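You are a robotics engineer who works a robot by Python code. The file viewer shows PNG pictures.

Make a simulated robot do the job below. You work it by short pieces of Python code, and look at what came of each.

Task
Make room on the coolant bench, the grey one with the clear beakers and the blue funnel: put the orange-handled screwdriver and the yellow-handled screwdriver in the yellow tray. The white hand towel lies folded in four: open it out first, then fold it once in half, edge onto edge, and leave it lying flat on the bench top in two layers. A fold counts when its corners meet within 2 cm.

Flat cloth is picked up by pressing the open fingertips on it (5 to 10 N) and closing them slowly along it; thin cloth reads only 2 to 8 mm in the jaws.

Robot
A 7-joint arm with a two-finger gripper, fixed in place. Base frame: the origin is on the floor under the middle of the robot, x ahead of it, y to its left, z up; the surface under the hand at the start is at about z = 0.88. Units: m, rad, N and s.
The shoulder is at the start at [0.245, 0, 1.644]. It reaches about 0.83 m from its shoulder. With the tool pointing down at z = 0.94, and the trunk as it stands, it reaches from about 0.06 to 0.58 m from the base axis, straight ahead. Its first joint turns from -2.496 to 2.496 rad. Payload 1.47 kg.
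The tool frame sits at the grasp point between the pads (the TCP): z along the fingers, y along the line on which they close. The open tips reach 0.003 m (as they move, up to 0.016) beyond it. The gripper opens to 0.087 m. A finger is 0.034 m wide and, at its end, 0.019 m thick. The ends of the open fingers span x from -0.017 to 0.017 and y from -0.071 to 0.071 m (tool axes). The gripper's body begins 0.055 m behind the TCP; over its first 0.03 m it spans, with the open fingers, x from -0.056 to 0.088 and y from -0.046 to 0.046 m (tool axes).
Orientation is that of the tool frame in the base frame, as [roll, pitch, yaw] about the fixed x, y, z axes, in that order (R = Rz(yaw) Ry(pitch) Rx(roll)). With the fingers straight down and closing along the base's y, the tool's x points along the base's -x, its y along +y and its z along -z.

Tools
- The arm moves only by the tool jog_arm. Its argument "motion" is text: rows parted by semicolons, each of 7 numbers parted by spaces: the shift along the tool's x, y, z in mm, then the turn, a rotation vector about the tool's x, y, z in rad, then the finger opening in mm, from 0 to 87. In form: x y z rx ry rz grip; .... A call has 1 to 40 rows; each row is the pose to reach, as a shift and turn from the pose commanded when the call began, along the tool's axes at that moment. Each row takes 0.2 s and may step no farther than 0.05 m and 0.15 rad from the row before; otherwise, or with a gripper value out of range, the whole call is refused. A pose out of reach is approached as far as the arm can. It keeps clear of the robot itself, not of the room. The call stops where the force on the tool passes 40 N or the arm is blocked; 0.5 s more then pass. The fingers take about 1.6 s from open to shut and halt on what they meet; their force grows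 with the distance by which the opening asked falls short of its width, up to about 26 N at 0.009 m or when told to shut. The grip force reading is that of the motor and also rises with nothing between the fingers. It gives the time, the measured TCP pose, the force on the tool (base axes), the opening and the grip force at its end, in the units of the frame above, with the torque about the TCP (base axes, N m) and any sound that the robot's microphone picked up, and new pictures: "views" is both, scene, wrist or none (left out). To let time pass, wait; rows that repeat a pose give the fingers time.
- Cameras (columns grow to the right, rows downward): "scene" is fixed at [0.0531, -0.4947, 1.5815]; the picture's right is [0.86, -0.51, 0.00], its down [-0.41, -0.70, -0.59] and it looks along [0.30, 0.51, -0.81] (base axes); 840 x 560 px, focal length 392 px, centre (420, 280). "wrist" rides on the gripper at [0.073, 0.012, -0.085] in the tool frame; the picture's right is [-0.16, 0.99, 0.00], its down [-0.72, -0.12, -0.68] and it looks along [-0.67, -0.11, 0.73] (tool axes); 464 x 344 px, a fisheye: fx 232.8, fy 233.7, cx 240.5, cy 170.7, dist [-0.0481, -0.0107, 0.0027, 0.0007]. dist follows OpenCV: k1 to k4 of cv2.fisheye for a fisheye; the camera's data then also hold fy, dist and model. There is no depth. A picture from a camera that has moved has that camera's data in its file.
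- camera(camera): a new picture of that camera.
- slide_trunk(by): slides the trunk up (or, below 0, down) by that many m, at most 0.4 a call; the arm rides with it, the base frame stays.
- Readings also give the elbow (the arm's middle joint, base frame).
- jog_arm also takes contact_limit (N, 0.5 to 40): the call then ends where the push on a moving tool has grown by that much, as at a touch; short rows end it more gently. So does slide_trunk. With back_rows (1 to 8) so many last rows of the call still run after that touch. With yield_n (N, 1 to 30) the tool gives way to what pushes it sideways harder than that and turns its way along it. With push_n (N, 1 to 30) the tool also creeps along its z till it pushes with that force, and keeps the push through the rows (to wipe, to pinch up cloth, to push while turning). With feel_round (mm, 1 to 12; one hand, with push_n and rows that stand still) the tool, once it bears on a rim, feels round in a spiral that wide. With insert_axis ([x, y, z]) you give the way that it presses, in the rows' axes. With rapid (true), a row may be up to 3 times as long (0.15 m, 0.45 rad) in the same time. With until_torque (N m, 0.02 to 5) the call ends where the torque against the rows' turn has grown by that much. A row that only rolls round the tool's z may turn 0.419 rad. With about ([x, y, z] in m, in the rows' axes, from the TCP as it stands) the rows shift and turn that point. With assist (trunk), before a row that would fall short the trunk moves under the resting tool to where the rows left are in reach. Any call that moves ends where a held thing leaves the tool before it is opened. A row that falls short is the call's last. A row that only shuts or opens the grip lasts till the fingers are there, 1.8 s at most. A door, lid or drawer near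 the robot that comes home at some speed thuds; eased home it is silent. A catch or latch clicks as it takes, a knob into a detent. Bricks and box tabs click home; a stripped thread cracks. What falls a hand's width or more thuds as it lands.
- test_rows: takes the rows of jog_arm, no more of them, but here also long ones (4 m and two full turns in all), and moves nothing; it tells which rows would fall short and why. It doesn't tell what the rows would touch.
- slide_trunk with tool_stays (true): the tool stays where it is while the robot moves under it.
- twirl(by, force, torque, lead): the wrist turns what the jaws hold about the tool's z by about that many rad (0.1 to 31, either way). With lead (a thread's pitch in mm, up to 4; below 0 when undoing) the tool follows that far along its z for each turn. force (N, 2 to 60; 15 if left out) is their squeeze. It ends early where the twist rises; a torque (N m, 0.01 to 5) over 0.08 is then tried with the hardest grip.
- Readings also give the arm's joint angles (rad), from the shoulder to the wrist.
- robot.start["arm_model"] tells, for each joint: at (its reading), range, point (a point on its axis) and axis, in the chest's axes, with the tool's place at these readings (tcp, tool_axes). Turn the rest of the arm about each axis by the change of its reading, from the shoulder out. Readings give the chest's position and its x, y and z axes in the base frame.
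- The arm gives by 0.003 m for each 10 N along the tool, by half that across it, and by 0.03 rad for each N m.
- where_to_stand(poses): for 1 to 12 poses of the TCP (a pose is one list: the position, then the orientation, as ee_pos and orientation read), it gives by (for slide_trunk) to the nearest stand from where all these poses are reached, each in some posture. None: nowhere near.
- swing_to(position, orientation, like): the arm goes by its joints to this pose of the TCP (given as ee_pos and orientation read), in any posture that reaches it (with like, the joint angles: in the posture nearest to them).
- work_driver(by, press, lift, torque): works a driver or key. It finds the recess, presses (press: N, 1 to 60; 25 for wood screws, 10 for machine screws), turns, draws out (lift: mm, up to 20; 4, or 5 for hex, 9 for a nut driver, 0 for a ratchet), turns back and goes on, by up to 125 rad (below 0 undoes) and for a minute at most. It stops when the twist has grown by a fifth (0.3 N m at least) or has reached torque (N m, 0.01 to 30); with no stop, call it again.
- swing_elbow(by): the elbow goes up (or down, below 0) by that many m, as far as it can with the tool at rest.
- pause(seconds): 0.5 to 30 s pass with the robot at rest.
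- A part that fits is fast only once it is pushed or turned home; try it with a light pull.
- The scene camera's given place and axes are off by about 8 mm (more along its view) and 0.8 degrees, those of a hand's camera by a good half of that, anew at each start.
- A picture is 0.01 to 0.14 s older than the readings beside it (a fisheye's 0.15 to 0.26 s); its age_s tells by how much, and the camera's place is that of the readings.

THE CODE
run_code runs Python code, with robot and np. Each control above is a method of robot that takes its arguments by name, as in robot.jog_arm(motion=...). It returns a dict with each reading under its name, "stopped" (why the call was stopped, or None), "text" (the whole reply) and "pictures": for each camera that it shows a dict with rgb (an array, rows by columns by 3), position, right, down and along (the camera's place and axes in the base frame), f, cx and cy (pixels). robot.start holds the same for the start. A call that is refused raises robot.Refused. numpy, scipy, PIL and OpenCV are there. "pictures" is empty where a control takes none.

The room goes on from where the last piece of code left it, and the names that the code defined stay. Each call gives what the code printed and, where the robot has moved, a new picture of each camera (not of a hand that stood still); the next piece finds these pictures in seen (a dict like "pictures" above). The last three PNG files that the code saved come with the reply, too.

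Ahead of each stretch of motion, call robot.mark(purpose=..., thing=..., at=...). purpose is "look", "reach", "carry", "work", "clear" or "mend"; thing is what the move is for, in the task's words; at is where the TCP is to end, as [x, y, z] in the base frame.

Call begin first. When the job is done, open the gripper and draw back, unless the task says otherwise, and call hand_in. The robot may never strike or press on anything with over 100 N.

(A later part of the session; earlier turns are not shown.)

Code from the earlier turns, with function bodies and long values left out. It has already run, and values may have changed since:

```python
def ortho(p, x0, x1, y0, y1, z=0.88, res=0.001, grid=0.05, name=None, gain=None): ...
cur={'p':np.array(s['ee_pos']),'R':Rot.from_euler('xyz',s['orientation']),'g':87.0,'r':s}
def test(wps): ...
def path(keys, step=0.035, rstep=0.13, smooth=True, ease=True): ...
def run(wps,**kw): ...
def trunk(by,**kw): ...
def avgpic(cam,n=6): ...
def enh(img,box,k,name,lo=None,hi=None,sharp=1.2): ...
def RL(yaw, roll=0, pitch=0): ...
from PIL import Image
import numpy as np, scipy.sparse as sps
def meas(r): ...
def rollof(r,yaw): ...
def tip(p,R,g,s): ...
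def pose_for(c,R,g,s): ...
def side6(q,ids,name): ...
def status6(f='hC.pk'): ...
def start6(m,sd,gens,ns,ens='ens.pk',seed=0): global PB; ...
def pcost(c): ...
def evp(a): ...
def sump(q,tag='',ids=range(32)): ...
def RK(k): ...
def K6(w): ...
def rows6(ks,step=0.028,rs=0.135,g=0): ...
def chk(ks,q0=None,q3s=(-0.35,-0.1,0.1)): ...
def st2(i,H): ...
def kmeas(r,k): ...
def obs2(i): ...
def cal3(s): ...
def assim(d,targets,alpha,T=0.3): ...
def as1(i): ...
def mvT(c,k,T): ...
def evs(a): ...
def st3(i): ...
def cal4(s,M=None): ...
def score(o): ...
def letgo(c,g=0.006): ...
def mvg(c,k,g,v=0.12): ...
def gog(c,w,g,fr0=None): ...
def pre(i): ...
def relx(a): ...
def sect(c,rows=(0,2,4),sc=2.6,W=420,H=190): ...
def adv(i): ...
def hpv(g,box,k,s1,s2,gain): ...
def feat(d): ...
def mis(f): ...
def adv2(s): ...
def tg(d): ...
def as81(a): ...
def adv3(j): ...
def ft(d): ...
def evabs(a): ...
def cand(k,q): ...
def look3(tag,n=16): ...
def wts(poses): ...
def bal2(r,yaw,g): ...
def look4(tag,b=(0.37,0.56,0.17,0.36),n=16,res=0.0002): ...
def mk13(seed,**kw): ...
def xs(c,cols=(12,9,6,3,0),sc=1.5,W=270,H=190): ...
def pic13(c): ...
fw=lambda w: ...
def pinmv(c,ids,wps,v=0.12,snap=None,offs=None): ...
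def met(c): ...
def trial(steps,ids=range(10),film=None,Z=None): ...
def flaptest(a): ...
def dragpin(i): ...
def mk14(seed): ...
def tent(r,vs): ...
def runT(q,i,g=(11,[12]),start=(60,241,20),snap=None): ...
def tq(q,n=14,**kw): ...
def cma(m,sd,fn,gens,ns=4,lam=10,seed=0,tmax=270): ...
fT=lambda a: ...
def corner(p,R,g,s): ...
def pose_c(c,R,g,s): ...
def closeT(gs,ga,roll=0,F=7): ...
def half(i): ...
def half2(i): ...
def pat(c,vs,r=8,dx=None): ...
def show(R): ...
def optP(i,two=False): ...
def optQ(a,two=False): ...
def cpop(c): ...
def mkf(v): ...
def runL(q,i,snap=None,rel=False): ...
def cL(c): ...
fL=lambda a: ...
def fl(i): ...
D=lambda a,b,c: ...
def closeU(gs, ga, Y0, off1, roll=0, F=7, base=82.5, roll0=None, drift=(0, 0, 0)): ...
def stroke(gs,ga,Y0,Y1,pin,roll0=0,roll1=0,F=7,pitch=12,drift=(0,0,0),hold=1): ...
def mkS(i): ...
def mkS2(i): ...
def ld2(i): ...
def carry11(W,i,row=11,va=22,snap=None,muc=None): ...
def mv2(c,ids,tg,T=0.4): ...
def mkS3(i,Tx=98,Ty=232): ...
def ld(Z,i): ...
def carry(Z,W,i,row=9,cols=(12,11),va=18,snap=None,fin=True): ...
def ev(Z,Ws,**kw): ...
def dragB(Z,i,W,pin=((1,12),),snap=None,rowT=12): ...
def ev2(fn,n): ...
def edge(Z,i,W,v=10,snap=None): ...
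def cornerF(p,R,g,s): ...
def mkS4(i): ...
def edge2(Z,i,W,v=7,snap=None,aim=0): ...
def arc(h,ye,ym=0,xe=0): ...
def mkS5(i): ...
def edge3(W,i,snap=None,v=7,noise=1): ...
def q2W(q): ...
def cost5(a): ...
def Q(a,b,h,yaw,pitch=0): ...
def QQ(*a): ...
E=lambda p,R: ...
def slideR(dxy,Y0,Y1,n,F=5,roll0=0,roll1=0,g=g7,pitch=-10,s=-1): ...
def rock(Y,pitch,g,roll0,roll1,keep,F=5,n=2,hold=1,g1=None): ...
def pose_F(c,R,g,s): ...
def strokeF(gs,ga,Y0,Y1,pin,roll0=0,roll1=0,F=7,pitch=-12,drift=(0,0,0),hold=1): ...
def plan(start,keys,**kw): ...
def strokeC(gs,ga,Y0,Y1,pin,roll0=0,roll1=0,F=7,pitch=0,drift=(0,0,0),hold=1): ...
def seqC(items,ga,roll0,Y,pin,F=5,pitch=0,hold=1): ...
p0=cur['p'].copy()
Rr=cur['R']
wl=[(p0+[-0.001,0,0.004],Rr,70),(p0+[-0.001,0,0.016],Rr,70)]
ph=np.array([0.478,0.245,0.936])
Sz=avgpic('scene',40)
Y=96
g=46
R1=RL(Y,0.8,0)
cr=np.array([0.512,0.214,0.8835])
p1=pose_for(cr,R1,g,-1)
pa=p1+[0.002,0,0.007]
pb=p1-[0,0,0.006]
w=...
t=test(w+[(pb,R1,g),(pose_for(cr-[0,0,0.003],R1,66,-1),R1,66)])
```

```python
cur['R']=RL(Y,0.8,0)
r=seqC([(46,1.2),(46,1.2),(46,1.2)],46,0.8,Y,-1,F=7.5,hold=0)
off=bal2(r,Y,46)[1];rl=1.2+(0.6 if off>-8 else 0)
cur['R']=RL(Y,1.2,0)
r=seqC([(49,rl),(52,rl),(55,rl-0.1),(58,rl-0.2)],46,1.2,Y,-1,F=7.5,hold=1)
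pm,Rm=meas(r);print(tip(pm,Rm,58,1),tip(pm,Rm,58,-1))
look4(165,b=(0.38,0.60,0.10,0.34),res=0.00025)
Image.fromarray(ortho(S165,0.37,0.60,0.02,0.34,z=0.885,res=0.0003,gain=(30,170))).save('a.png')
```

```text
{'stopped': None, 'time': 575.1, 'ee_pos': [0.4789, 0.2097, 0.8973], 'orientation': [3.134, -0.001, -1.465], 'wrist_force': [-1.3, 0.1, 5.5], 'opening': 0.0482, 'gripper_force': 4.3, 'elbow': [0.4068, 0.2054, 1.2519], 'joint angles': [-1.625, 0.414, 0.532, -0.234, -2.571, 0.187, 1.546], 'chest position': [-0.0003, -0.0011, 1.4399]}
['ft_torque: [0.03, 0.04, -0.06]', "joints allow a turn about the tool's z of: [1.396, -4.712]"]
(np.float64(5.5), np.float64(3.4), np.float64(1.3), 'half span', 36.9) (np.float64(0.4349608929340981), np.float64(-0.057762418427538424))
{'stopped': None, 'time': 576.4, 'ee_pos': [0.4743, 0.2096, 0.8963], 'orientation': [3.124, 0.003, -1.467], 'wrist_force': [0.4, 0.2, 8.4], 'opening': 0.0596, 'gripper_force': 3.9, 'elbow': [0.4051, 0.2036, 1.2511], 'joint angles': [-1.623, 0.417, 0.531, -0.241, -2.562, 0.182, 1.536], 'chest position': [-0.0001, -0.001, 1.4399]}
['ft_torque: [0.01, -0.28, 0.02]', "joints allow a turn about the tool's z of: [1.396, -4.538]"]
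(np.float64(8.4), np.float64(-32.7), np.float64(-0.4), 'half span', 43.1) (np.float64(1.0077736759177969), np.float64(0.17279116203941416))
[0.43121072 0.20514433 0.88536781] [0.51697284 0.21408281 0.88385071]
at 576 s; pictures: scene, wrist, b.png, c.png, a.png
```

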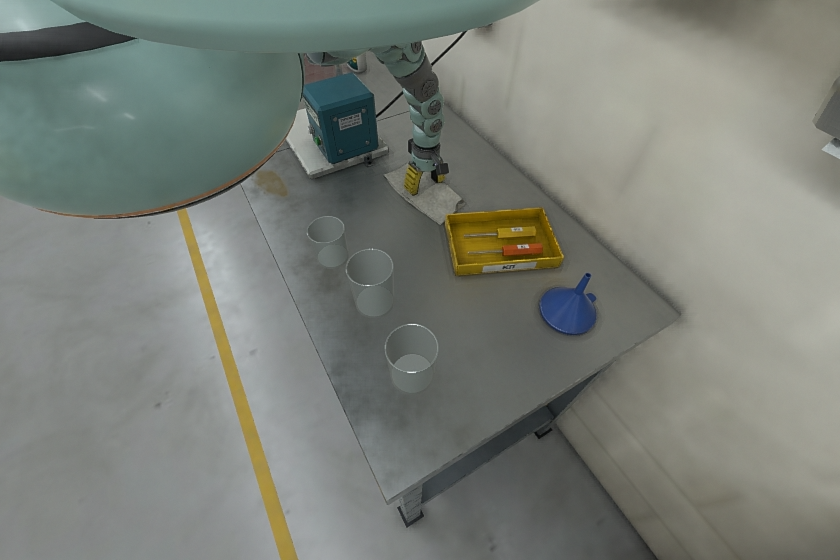

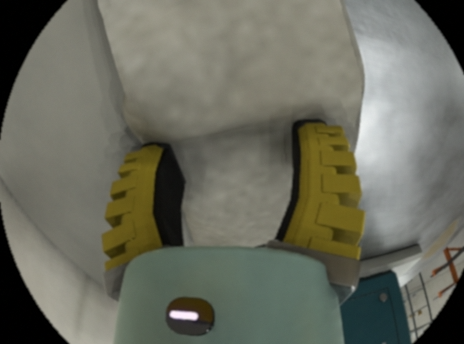

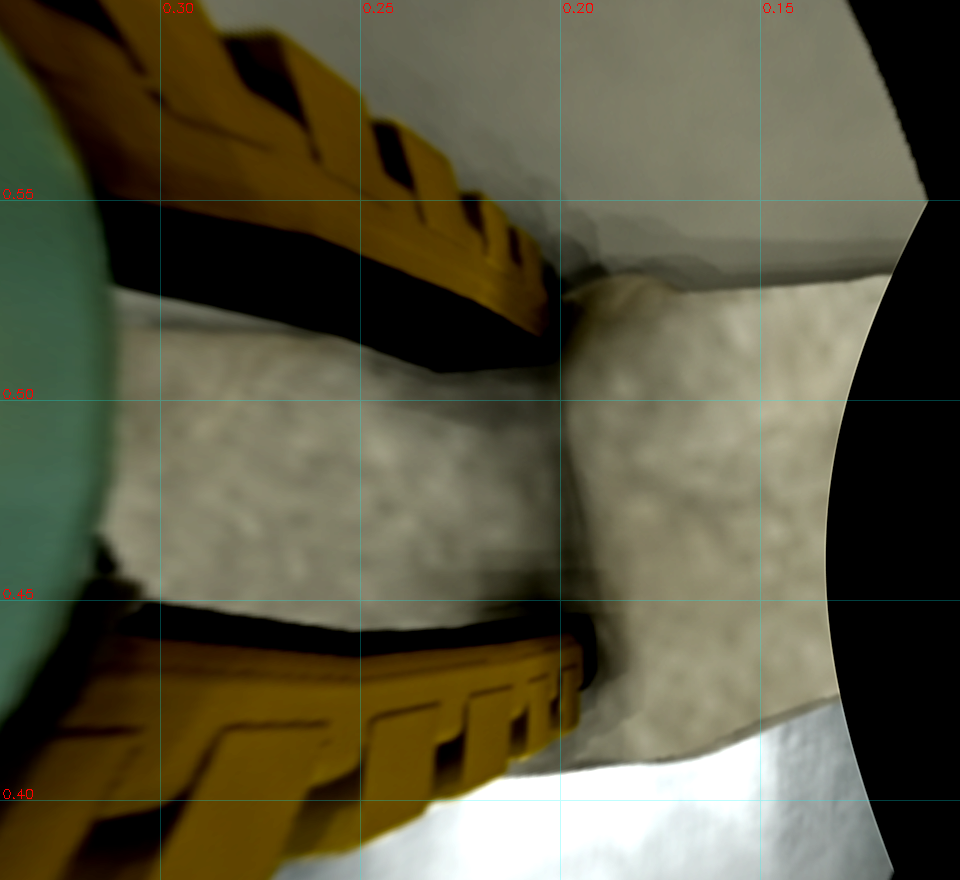

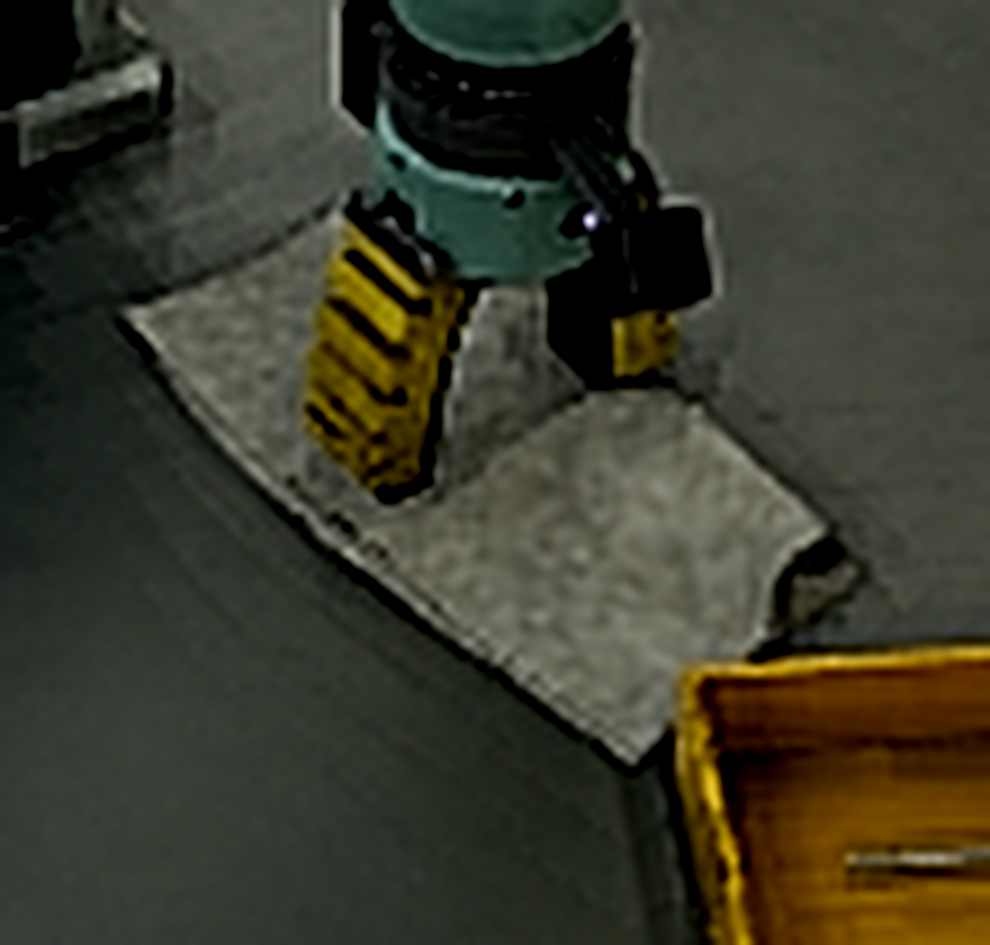

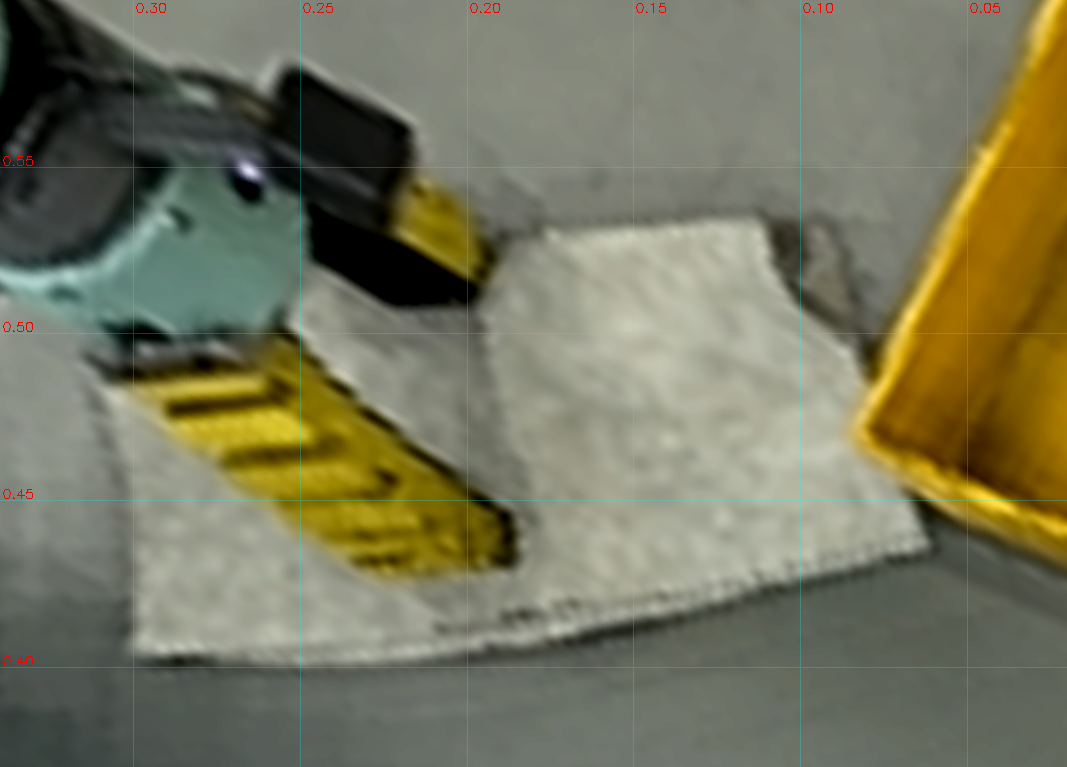

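```python
robot.mark(purpose='work',thing='white hand towel',at=[0.48,0.135,0.95])
p0=cur['p'].copy();Rr=cur['R']
w=[(p0+[-0.001,0,0.004],Rr,62),(p0+[-0.001,0,0.014],Rr,62)];print(test(w))
r=run(w);print(r['stopped'])
r=trunk(0.10)
R1=RL(103,0,0);ph=np.array([0.485,0.135,0.95])
w=path([(ph,R1,56)],step=0.025);t=test(w);print(len(w),t)
if t.startswith('every'): r=run(w)
look4(166,b=(0.38,0.60,0.04,0.34),res=0.0003)
Image.fromarray(ortho(S166,0.37,0.60,0.02,0.34,z=0.885,res=0.0003,gain=(30,170))).save('a.png')
```

```text
every row is in reach
{'stopped': None, 'time': 577.4, 'ee_pos': [0.4738, 0.208, 0.9073], 'orientation': [3.118, 0.0, -1.466], 'wrist_force': [-0.3, -0.2, 0.3], 'opening': 0.0636, 'gripper_force': 3.4, 'elbow': [0.3975, 0.2025, 1.2575], 'joint angles': [-1.751, 0.417, 0.607, -0.232, -2.594, 0.208, 1.552], 'chest position': [-0.0014, 0.0002, 1.4344]}
['ft_torque: [0.03, 0.01, 0.01]', "joints allow a turn about the tool's z of: [1.396, -4.538]"]
None
{'stopped': None, 'time': 579.3, 'ee_pos': [0.4741, 0.2087, 1.006], 'orientation': [3.118, 0.0, -1.468], 'wrist_force': [0.2, 0.1, 0.4], 'opening': 0.0636, 'gripper_force': 3.3, 'elbow': [0.398, 0.2051, 1.3545], 'joint angles': [-1.738, 0.41, 0.592, -0.23, -2.56, 0.208, 1.546], 'chest position': [0.0012, -0.0009, 1.5411]}
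['ft_torque: [-0.03, -0.02, -0.01]']
5 every row is in reach
{'stopped': None, 'time': 580.9, 'ee_pos': [0.4853, 0.1368, 0.951], 'orientation': [3.139, 0.002, -1.336], 'wrist_force': [0.5, 0.4, -0.5], 'opening': 0.0588, 'gripper_force': 4.4, 'elbow': [0.413, 0.1618, 1.3053], 'joint angles': [-1.553, 0.323, 0.485, -0.225, -2.082, 0.188, 1.026], 'chest position': [0.0012, -0.0009, 1.5412]}
['ft_torque: [-0.04, -0.01, -0.02]', "joints allow a turn about the tool's z of: [2.269, -4.363]"]
at 581 s; pictures: scene, wrist, b.png, c.png, a.png
```

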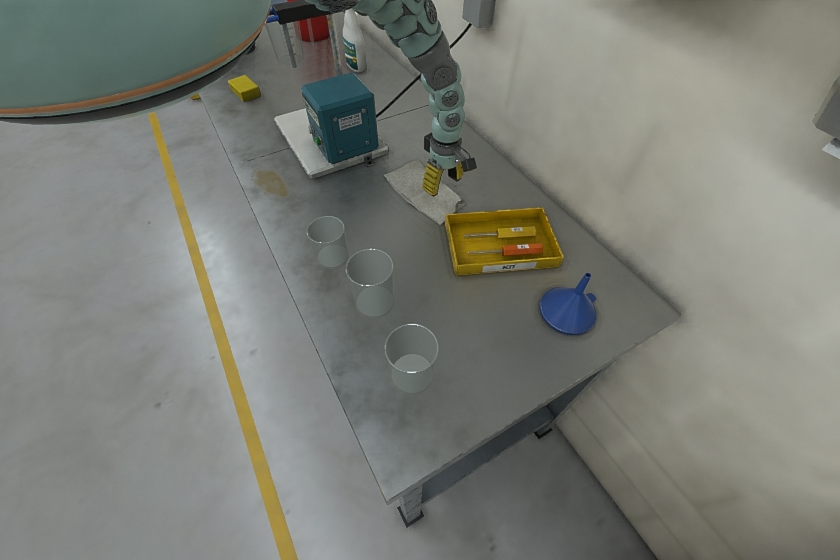

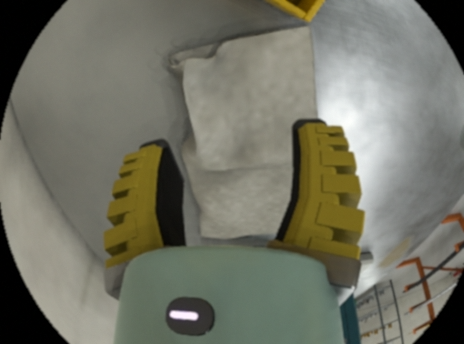

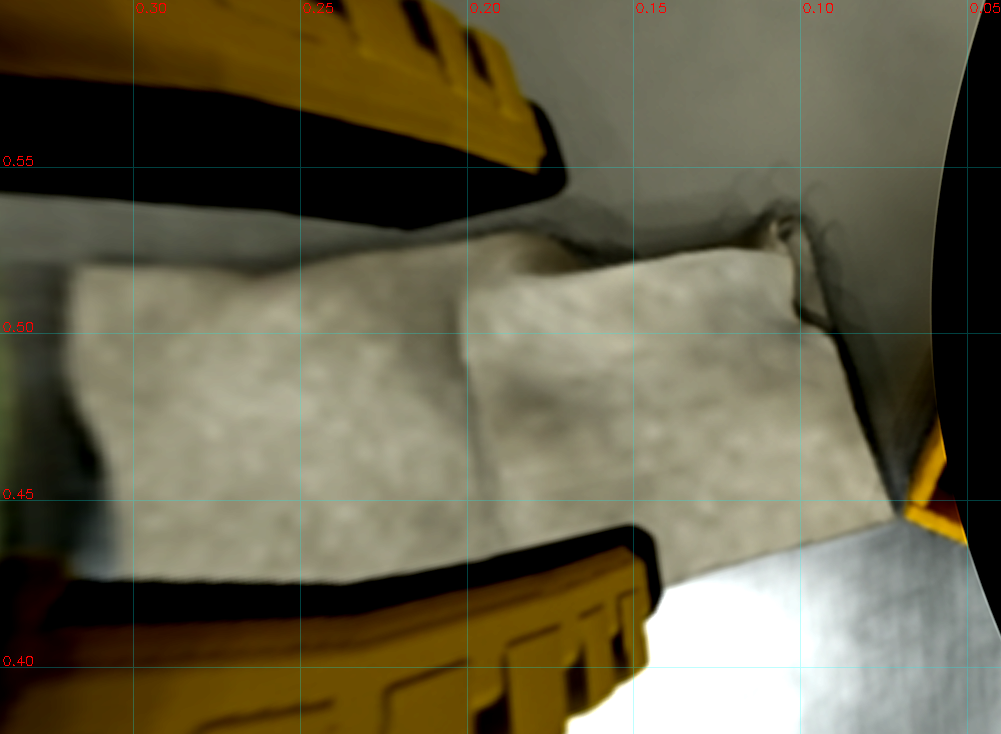

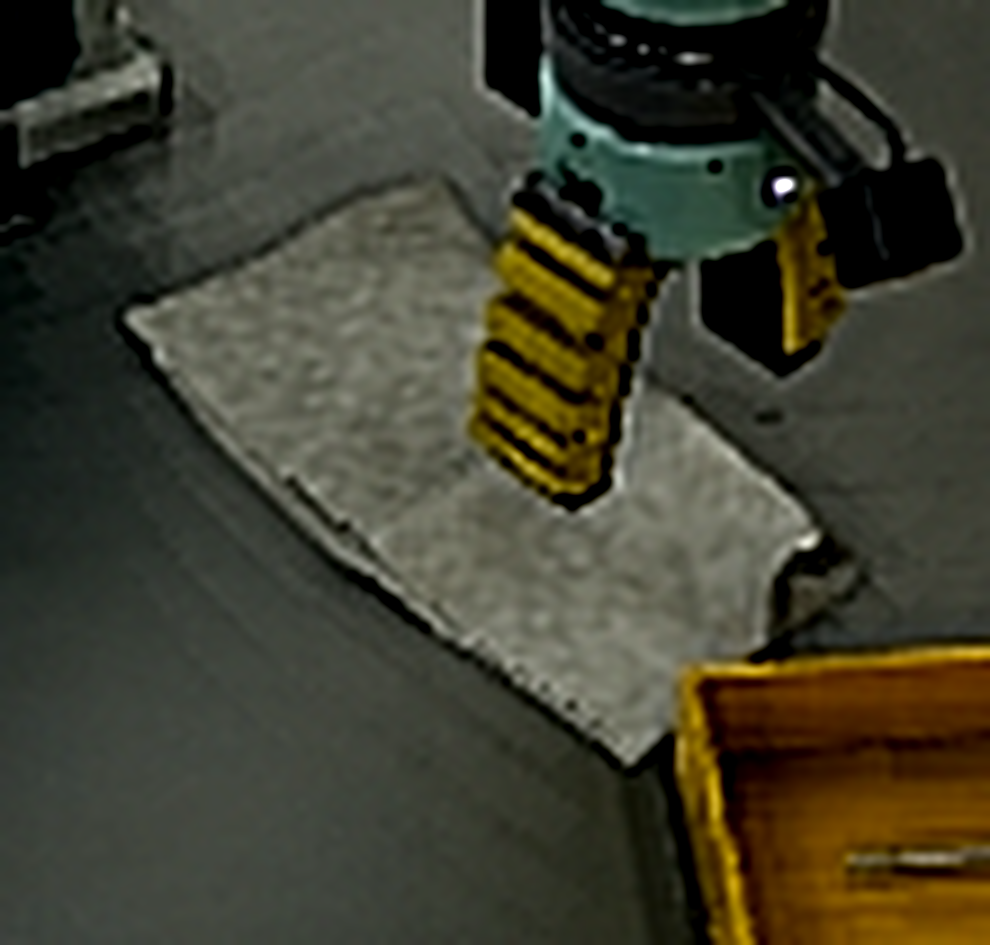

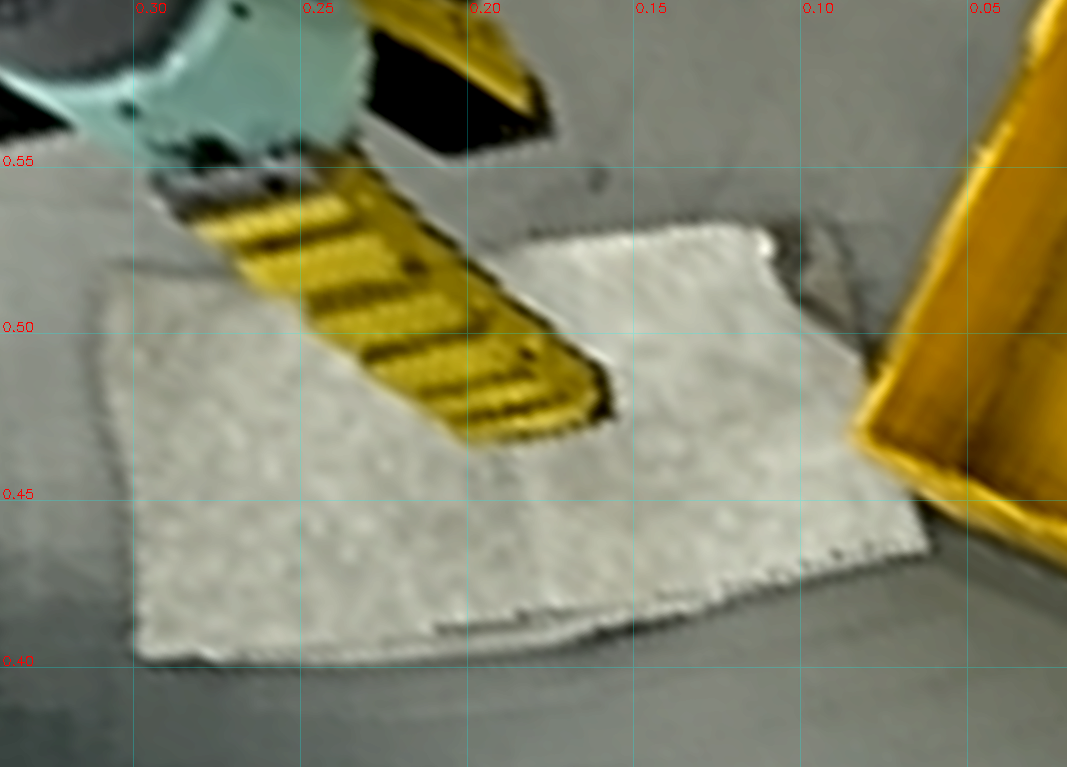

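```python
Wz=avgpic('wrist',30);Sz=avgpic('scene',30)
enh(Wz['rgb'],(160,30,240,100),13,'a.png',lo=50,hi=190,sharp=1.0)
enh(Sz['rgb'],(445,188,472,215),34,'b.png',lo=40,hi=220,sharp=1.0)
enh(Wz['rgb'],(160,90,280,200),8,'c.png',lo=50,hi=190,sharp=1.0)
```

```text
at 581 s; pictures: a.png, b.png, c.png
```

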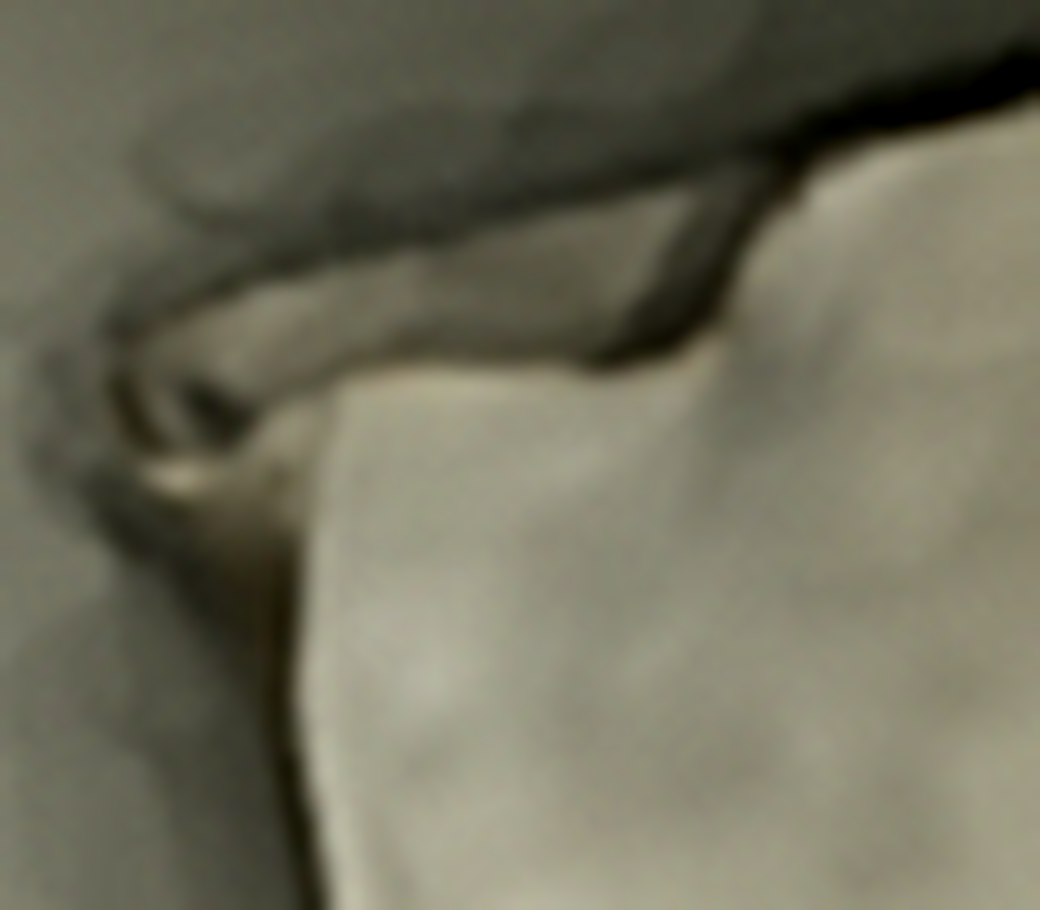

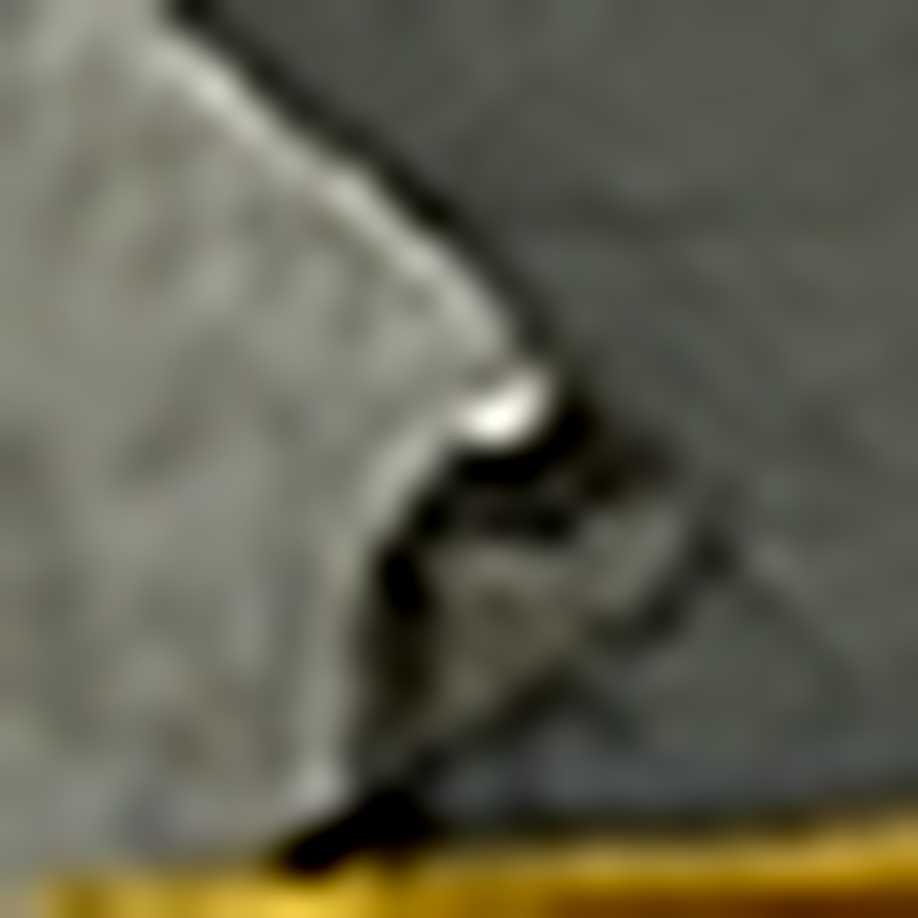

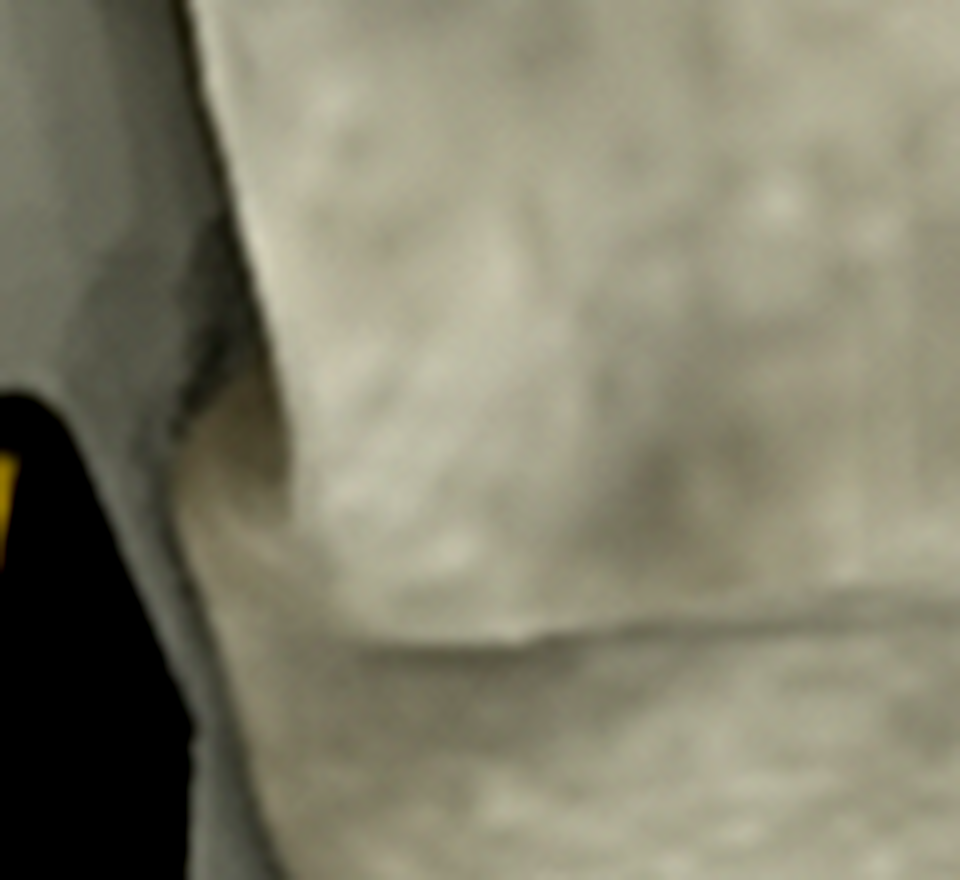

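```python
Y=152;g=58;R1=RL(Y,0.3,0);cr=np.array([0.510,0.218,0.8835]);p1=pose_for(cr,R1,g,-1);print(p1,tip(p1,R1,g,1))
robot.mark(purpose='work',thing='white hand towel',at=[float(v) for v in p1])
for dz in (0.10,0.09,0.11):
    ph=p1+[0,0,dz];w=path([(ph,R1,g)],rstep=0.14);t=test(w);print(dz,len(w),t)
    if t.startswith('every'): break
if t.startswith('every'):
    r=run(w);r=trunk(-(dz-0.026))
    print(test([(p1+[0,0,0.01],R1,g),(p1-[0,0,0.003],R1,g),(pose_for(cr-[0,0,0.003],RL(148,0.3,0),78,-1),RL(148,0.3,0),78)]))
    look4(167,b=(0.38,0.60,0.04,0.34),res=0.0003)
    enh(W167['rgb'],(60,0,420,260),3,'a.png',sharp=0.8)
```

```text
[0.48978541 0.17998188 0.89541821] [0.46951333 0.14185564 0.88395155]
0.1 8 every row is in reach
{'stopped': None, 'time': 583.3, 'ee_pos': [0.4898, 0.1805, 0.996], 'orientation': [3.131, 0.0, -0.48], 'wrist_force': [-0.7, -0.4, 0.0], 'opening': 0.0592, 'gripper_force': 3.1, 'elbow': [0.3921, 0.1837, 1.3331], 'joint angles': [-1.85, 0.333, 0.614, -0.201, -2.309, 0.251, 0.48], 'chest position': [0.0012, -0.0009, 1.5412]}
['ft_torque: [0.03, 0.01, 0.01]', "joints allow a turn about the tool's z of: [2.443, -3.491]"]
{'stopped': None, 'time': 584.9, 'ee_pos': [0.4909, 0.1802, 0.9224], 'orientation': [3.131, 0.0, -0.48], 'wrist_force': [0.4, -0.2, 0.0], 'opening': 0.0592, 'gripper_force': 3.6, 'elbow': [0.3894, 0.1844, 1.2613], 'joint angles': [-1.861, 0.33, 0.618, -0.201, -2.304, 0.255, 0.483], 'chest position': [0.0007, 0.0007, 1.4659]}
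['ft_torque: [0.02, -0.01, 0.04]']
every row is in reach
at 585 s; pictures: scene, wrist, b.png, c.png, a.png
```

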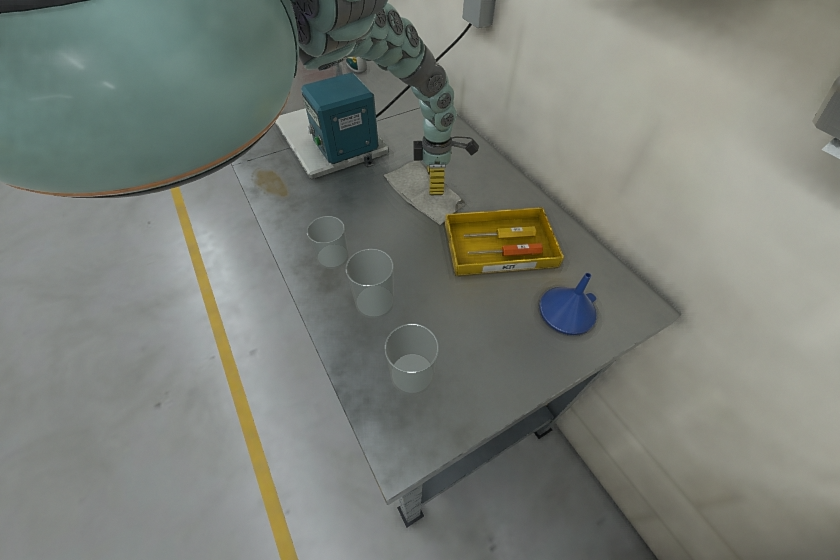

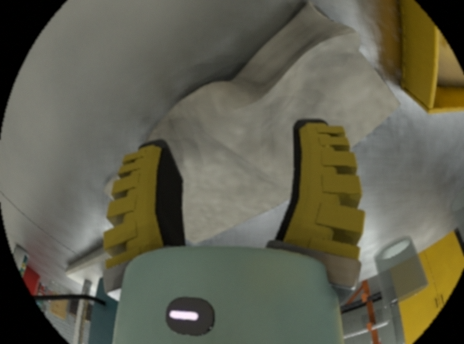

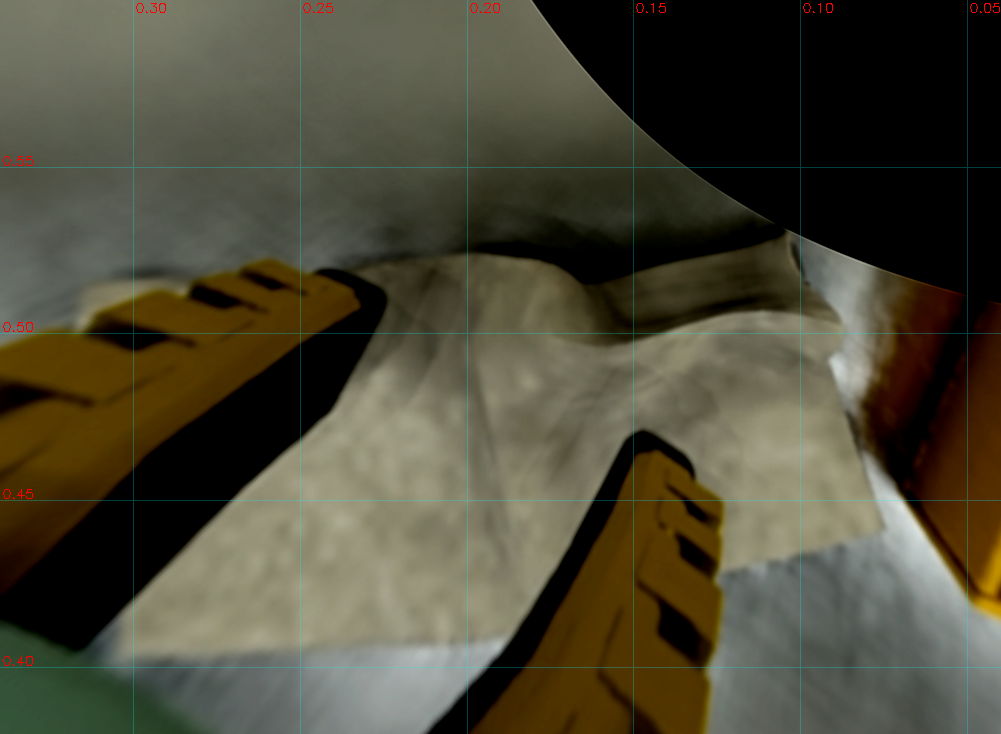

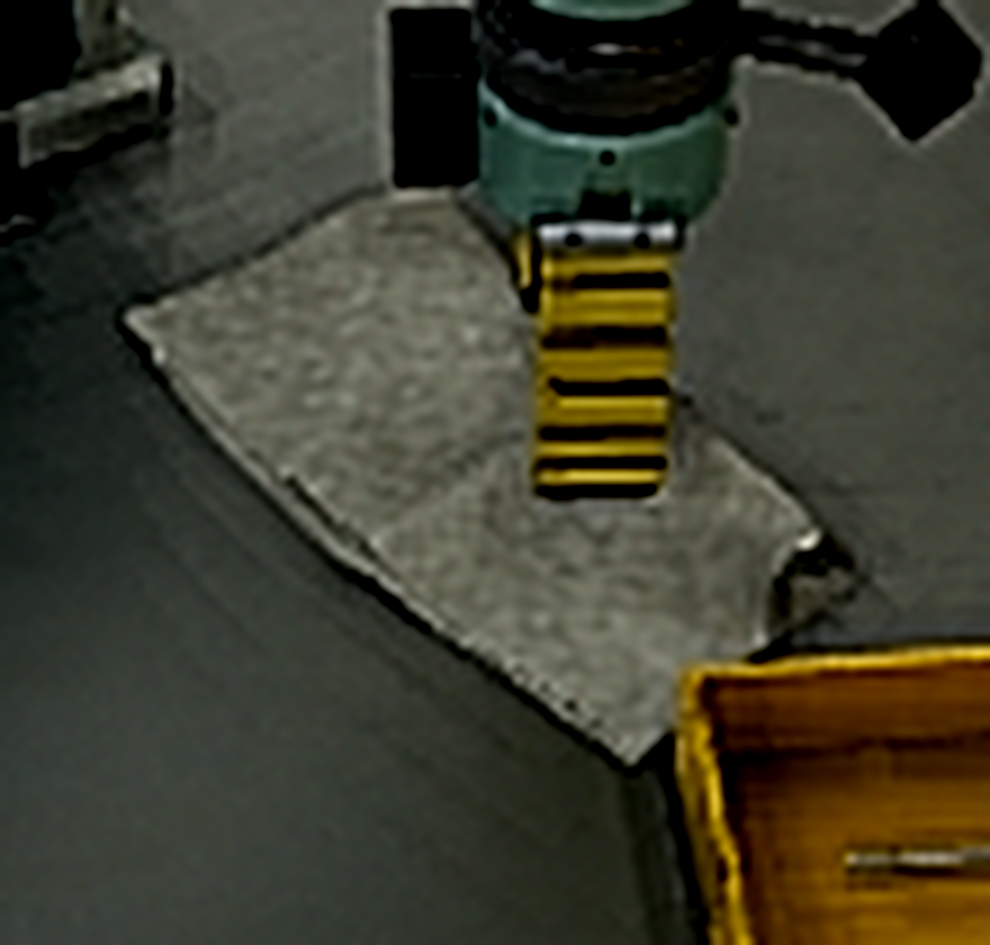

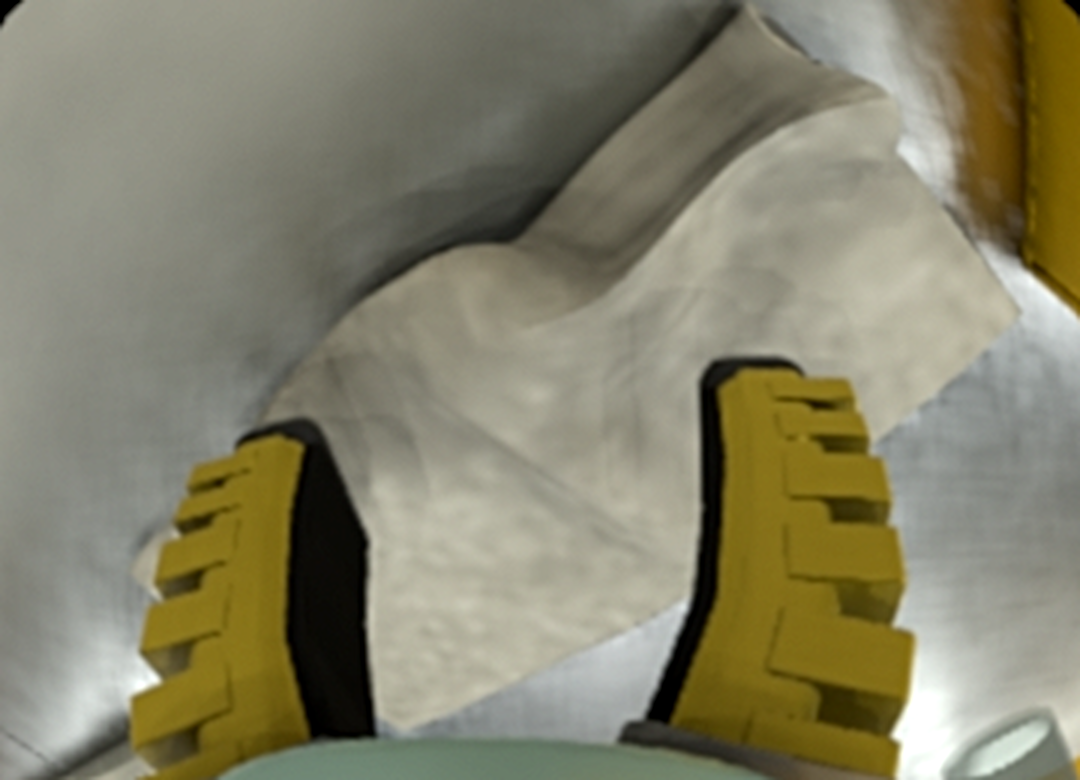

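```python
pa=p1+[0,0,0.008];pb=p1-[0,0,0.005]
r=run([(0.5*(cur['p']+pa),R1,g),(pa,R1,g)])
r=run([(pa*(1-f)+pb*f,R1,g) for f in (0.25,0.5,0.75,1)],contact_limit=5)
print(r['ee_pos'],bal2(r,Y,g),rollof(r,Y))
cur['R']=R1
r=seqC([(58,0.3),(58,0.3),(58,0.3)],58,0.3,Y,-1,F=7,hold=0)
F_,off=bal2(r,Y,g)[:2];rl=0.3+float(np.clip((off+8)/30,-1.2,1.2));print('roll',rl)
cur['R']=R1
r=seqC([(58,rl),(58,rl)],58,0.3,Y,-1,F=7,hold=0) if abs(rl-0.3)>0.35 else r
if abs(rl-0.3)<=0.35: rl=0.3
cur['R']=RL(Y,rl,0)
r=strokeC([61,64,67,70,73,76,78],58,152,148,-1,roll0=rl,roll1=rl,F=7)
pm,Rm=meas(r);print(tip(pm,Rm,78,1),tip(pm,Rm,78,-1))
look4(168,b=(0.38,0.60,0.04,0.34),res=0.0003)
enh(W168['rgb'],(60,0,420,260),3,'a.png',sharp=0.8)
```

```text
{'stopped': None, 'time': 585.7, 'ee_pos': [0.4887, 0.1788, 0.9026], 'orientation': [3.14, 0.0, -0.492], 'wrist_force': [-0.2, 0.3, -0.3], 'opening': 0.0592, 'gripper_force': 3.7, 'elbow': [0.3918, 0.1823, 1.2464], 'joint angles': [-1.789, 0.314, 0.557, -0.19, -2.225, 0.243, 0.485], 'chest position': [0.0007, 0.0007, 1.4659]}
['ft_torque: [0.01, -0.01, -0.01]', "joints allow a turn about the tool's z of: [2.618, -3.665]"]
{'stopped': "stopped in row 4: the force on the tool changed by as much as was asked; the commanded pose now lies on the row's line, as far along as the tool got", 'time': 587.1, 'ee_pos': [0.4882, 0.178, 0.8968], 'orientation': [3.14, 0.0, -0.491], 'wrist_force': [-0.3, 0.2, 1.6], 'opening': 0.0592, 'gripper_force': 3.9, 'elbow': [0.3919, 0.1786, 1.2395], 'joint angles': [-1.766, 0.304, 0.534, -0.183, -2.206, 0.243, 0.501], 'chest position': [0.0007, 0.0007, 1.4658]}
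['ft_torque: [0.03, -0.01, 0.0]', "joints allow a turn about the tool's z of: [2.618, -3.665]", "stopped in row 4: the force on the tool changed by as much as was asked; the commanded pose now lies on the row's line, as far along as the tool got"]
[0.4882, 0.178, 0.8968] (np.float64(1.6), np.float64(-19.2), np.float64(-0.0), 'half span', 43.1) (np.float64(0.0912520473398664), np.float64(0.00021059271028645897))
{'stopped': None, 'time': 587.8, 'ee_pos': [0.4882, 0.1783, 0.8964], 'orientation': [3.14, 0.0, -0.492], 'wrist_force': [-0.1, -0.4, 5.9], 'opening': 0.0596, 'gripper_force': 4.9, 'elbow': [0.3919, 0.1786, 1.2395], 'joint angles': [-1.765, 0.304, 0.532, -0.183, -2.204, 0.243, 0.503], 'chest position': [0.0009, 0.0007, 1.4659]}
['mean force: [-0.47, -0.39, 4.12]', 'ft_torque: [0.02, 0.06, 0.0]', "joints allow a turn about the tool's z of: [2.443, -3.665]"]
(np.float64(5.9), np.float64(1.0), np.float64(0.4), 'half span', 43.1) (np.float64(0.09125179112117136), np.float64(0.0003018446371213085))
roll 0.6
{'stopped': None, 'time': 590.2, 'ee_pos': [0.481, 0.1734, 0.8902], 'orientation': [3.141, 0.004, -0.558], 'wrist_force': [0.2, 0.3, 5.4], 'opening': 0.0799, 'gripper_force': 2.8, 'elbow': [0.3889, 0.1785, 1.2359], 'joint angles': [-1.744, 0.311, 0.522, -0.199, -2.164, 0.225, 0.497], 'chest position': [0.0009, 0.0008, 1.4658]}
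['ft_torque: [-0.11, 0.07, 0.01]', "joints allow a turn about the tool's z of: [2.618, -3.665]"]
(np.float64(5.4), np.float64(24.6), np.float64(-0.4), 'half span', 53.4) (np.float64(0.03407236287722889), np.float64(0.22916527708187598))
[0.45269181 0.12809289 0.88405111] [0.50926237 0.21872707 0.88398779]
at 590 s; pictures: scene, wrist, b.png, c.png, a.png
```

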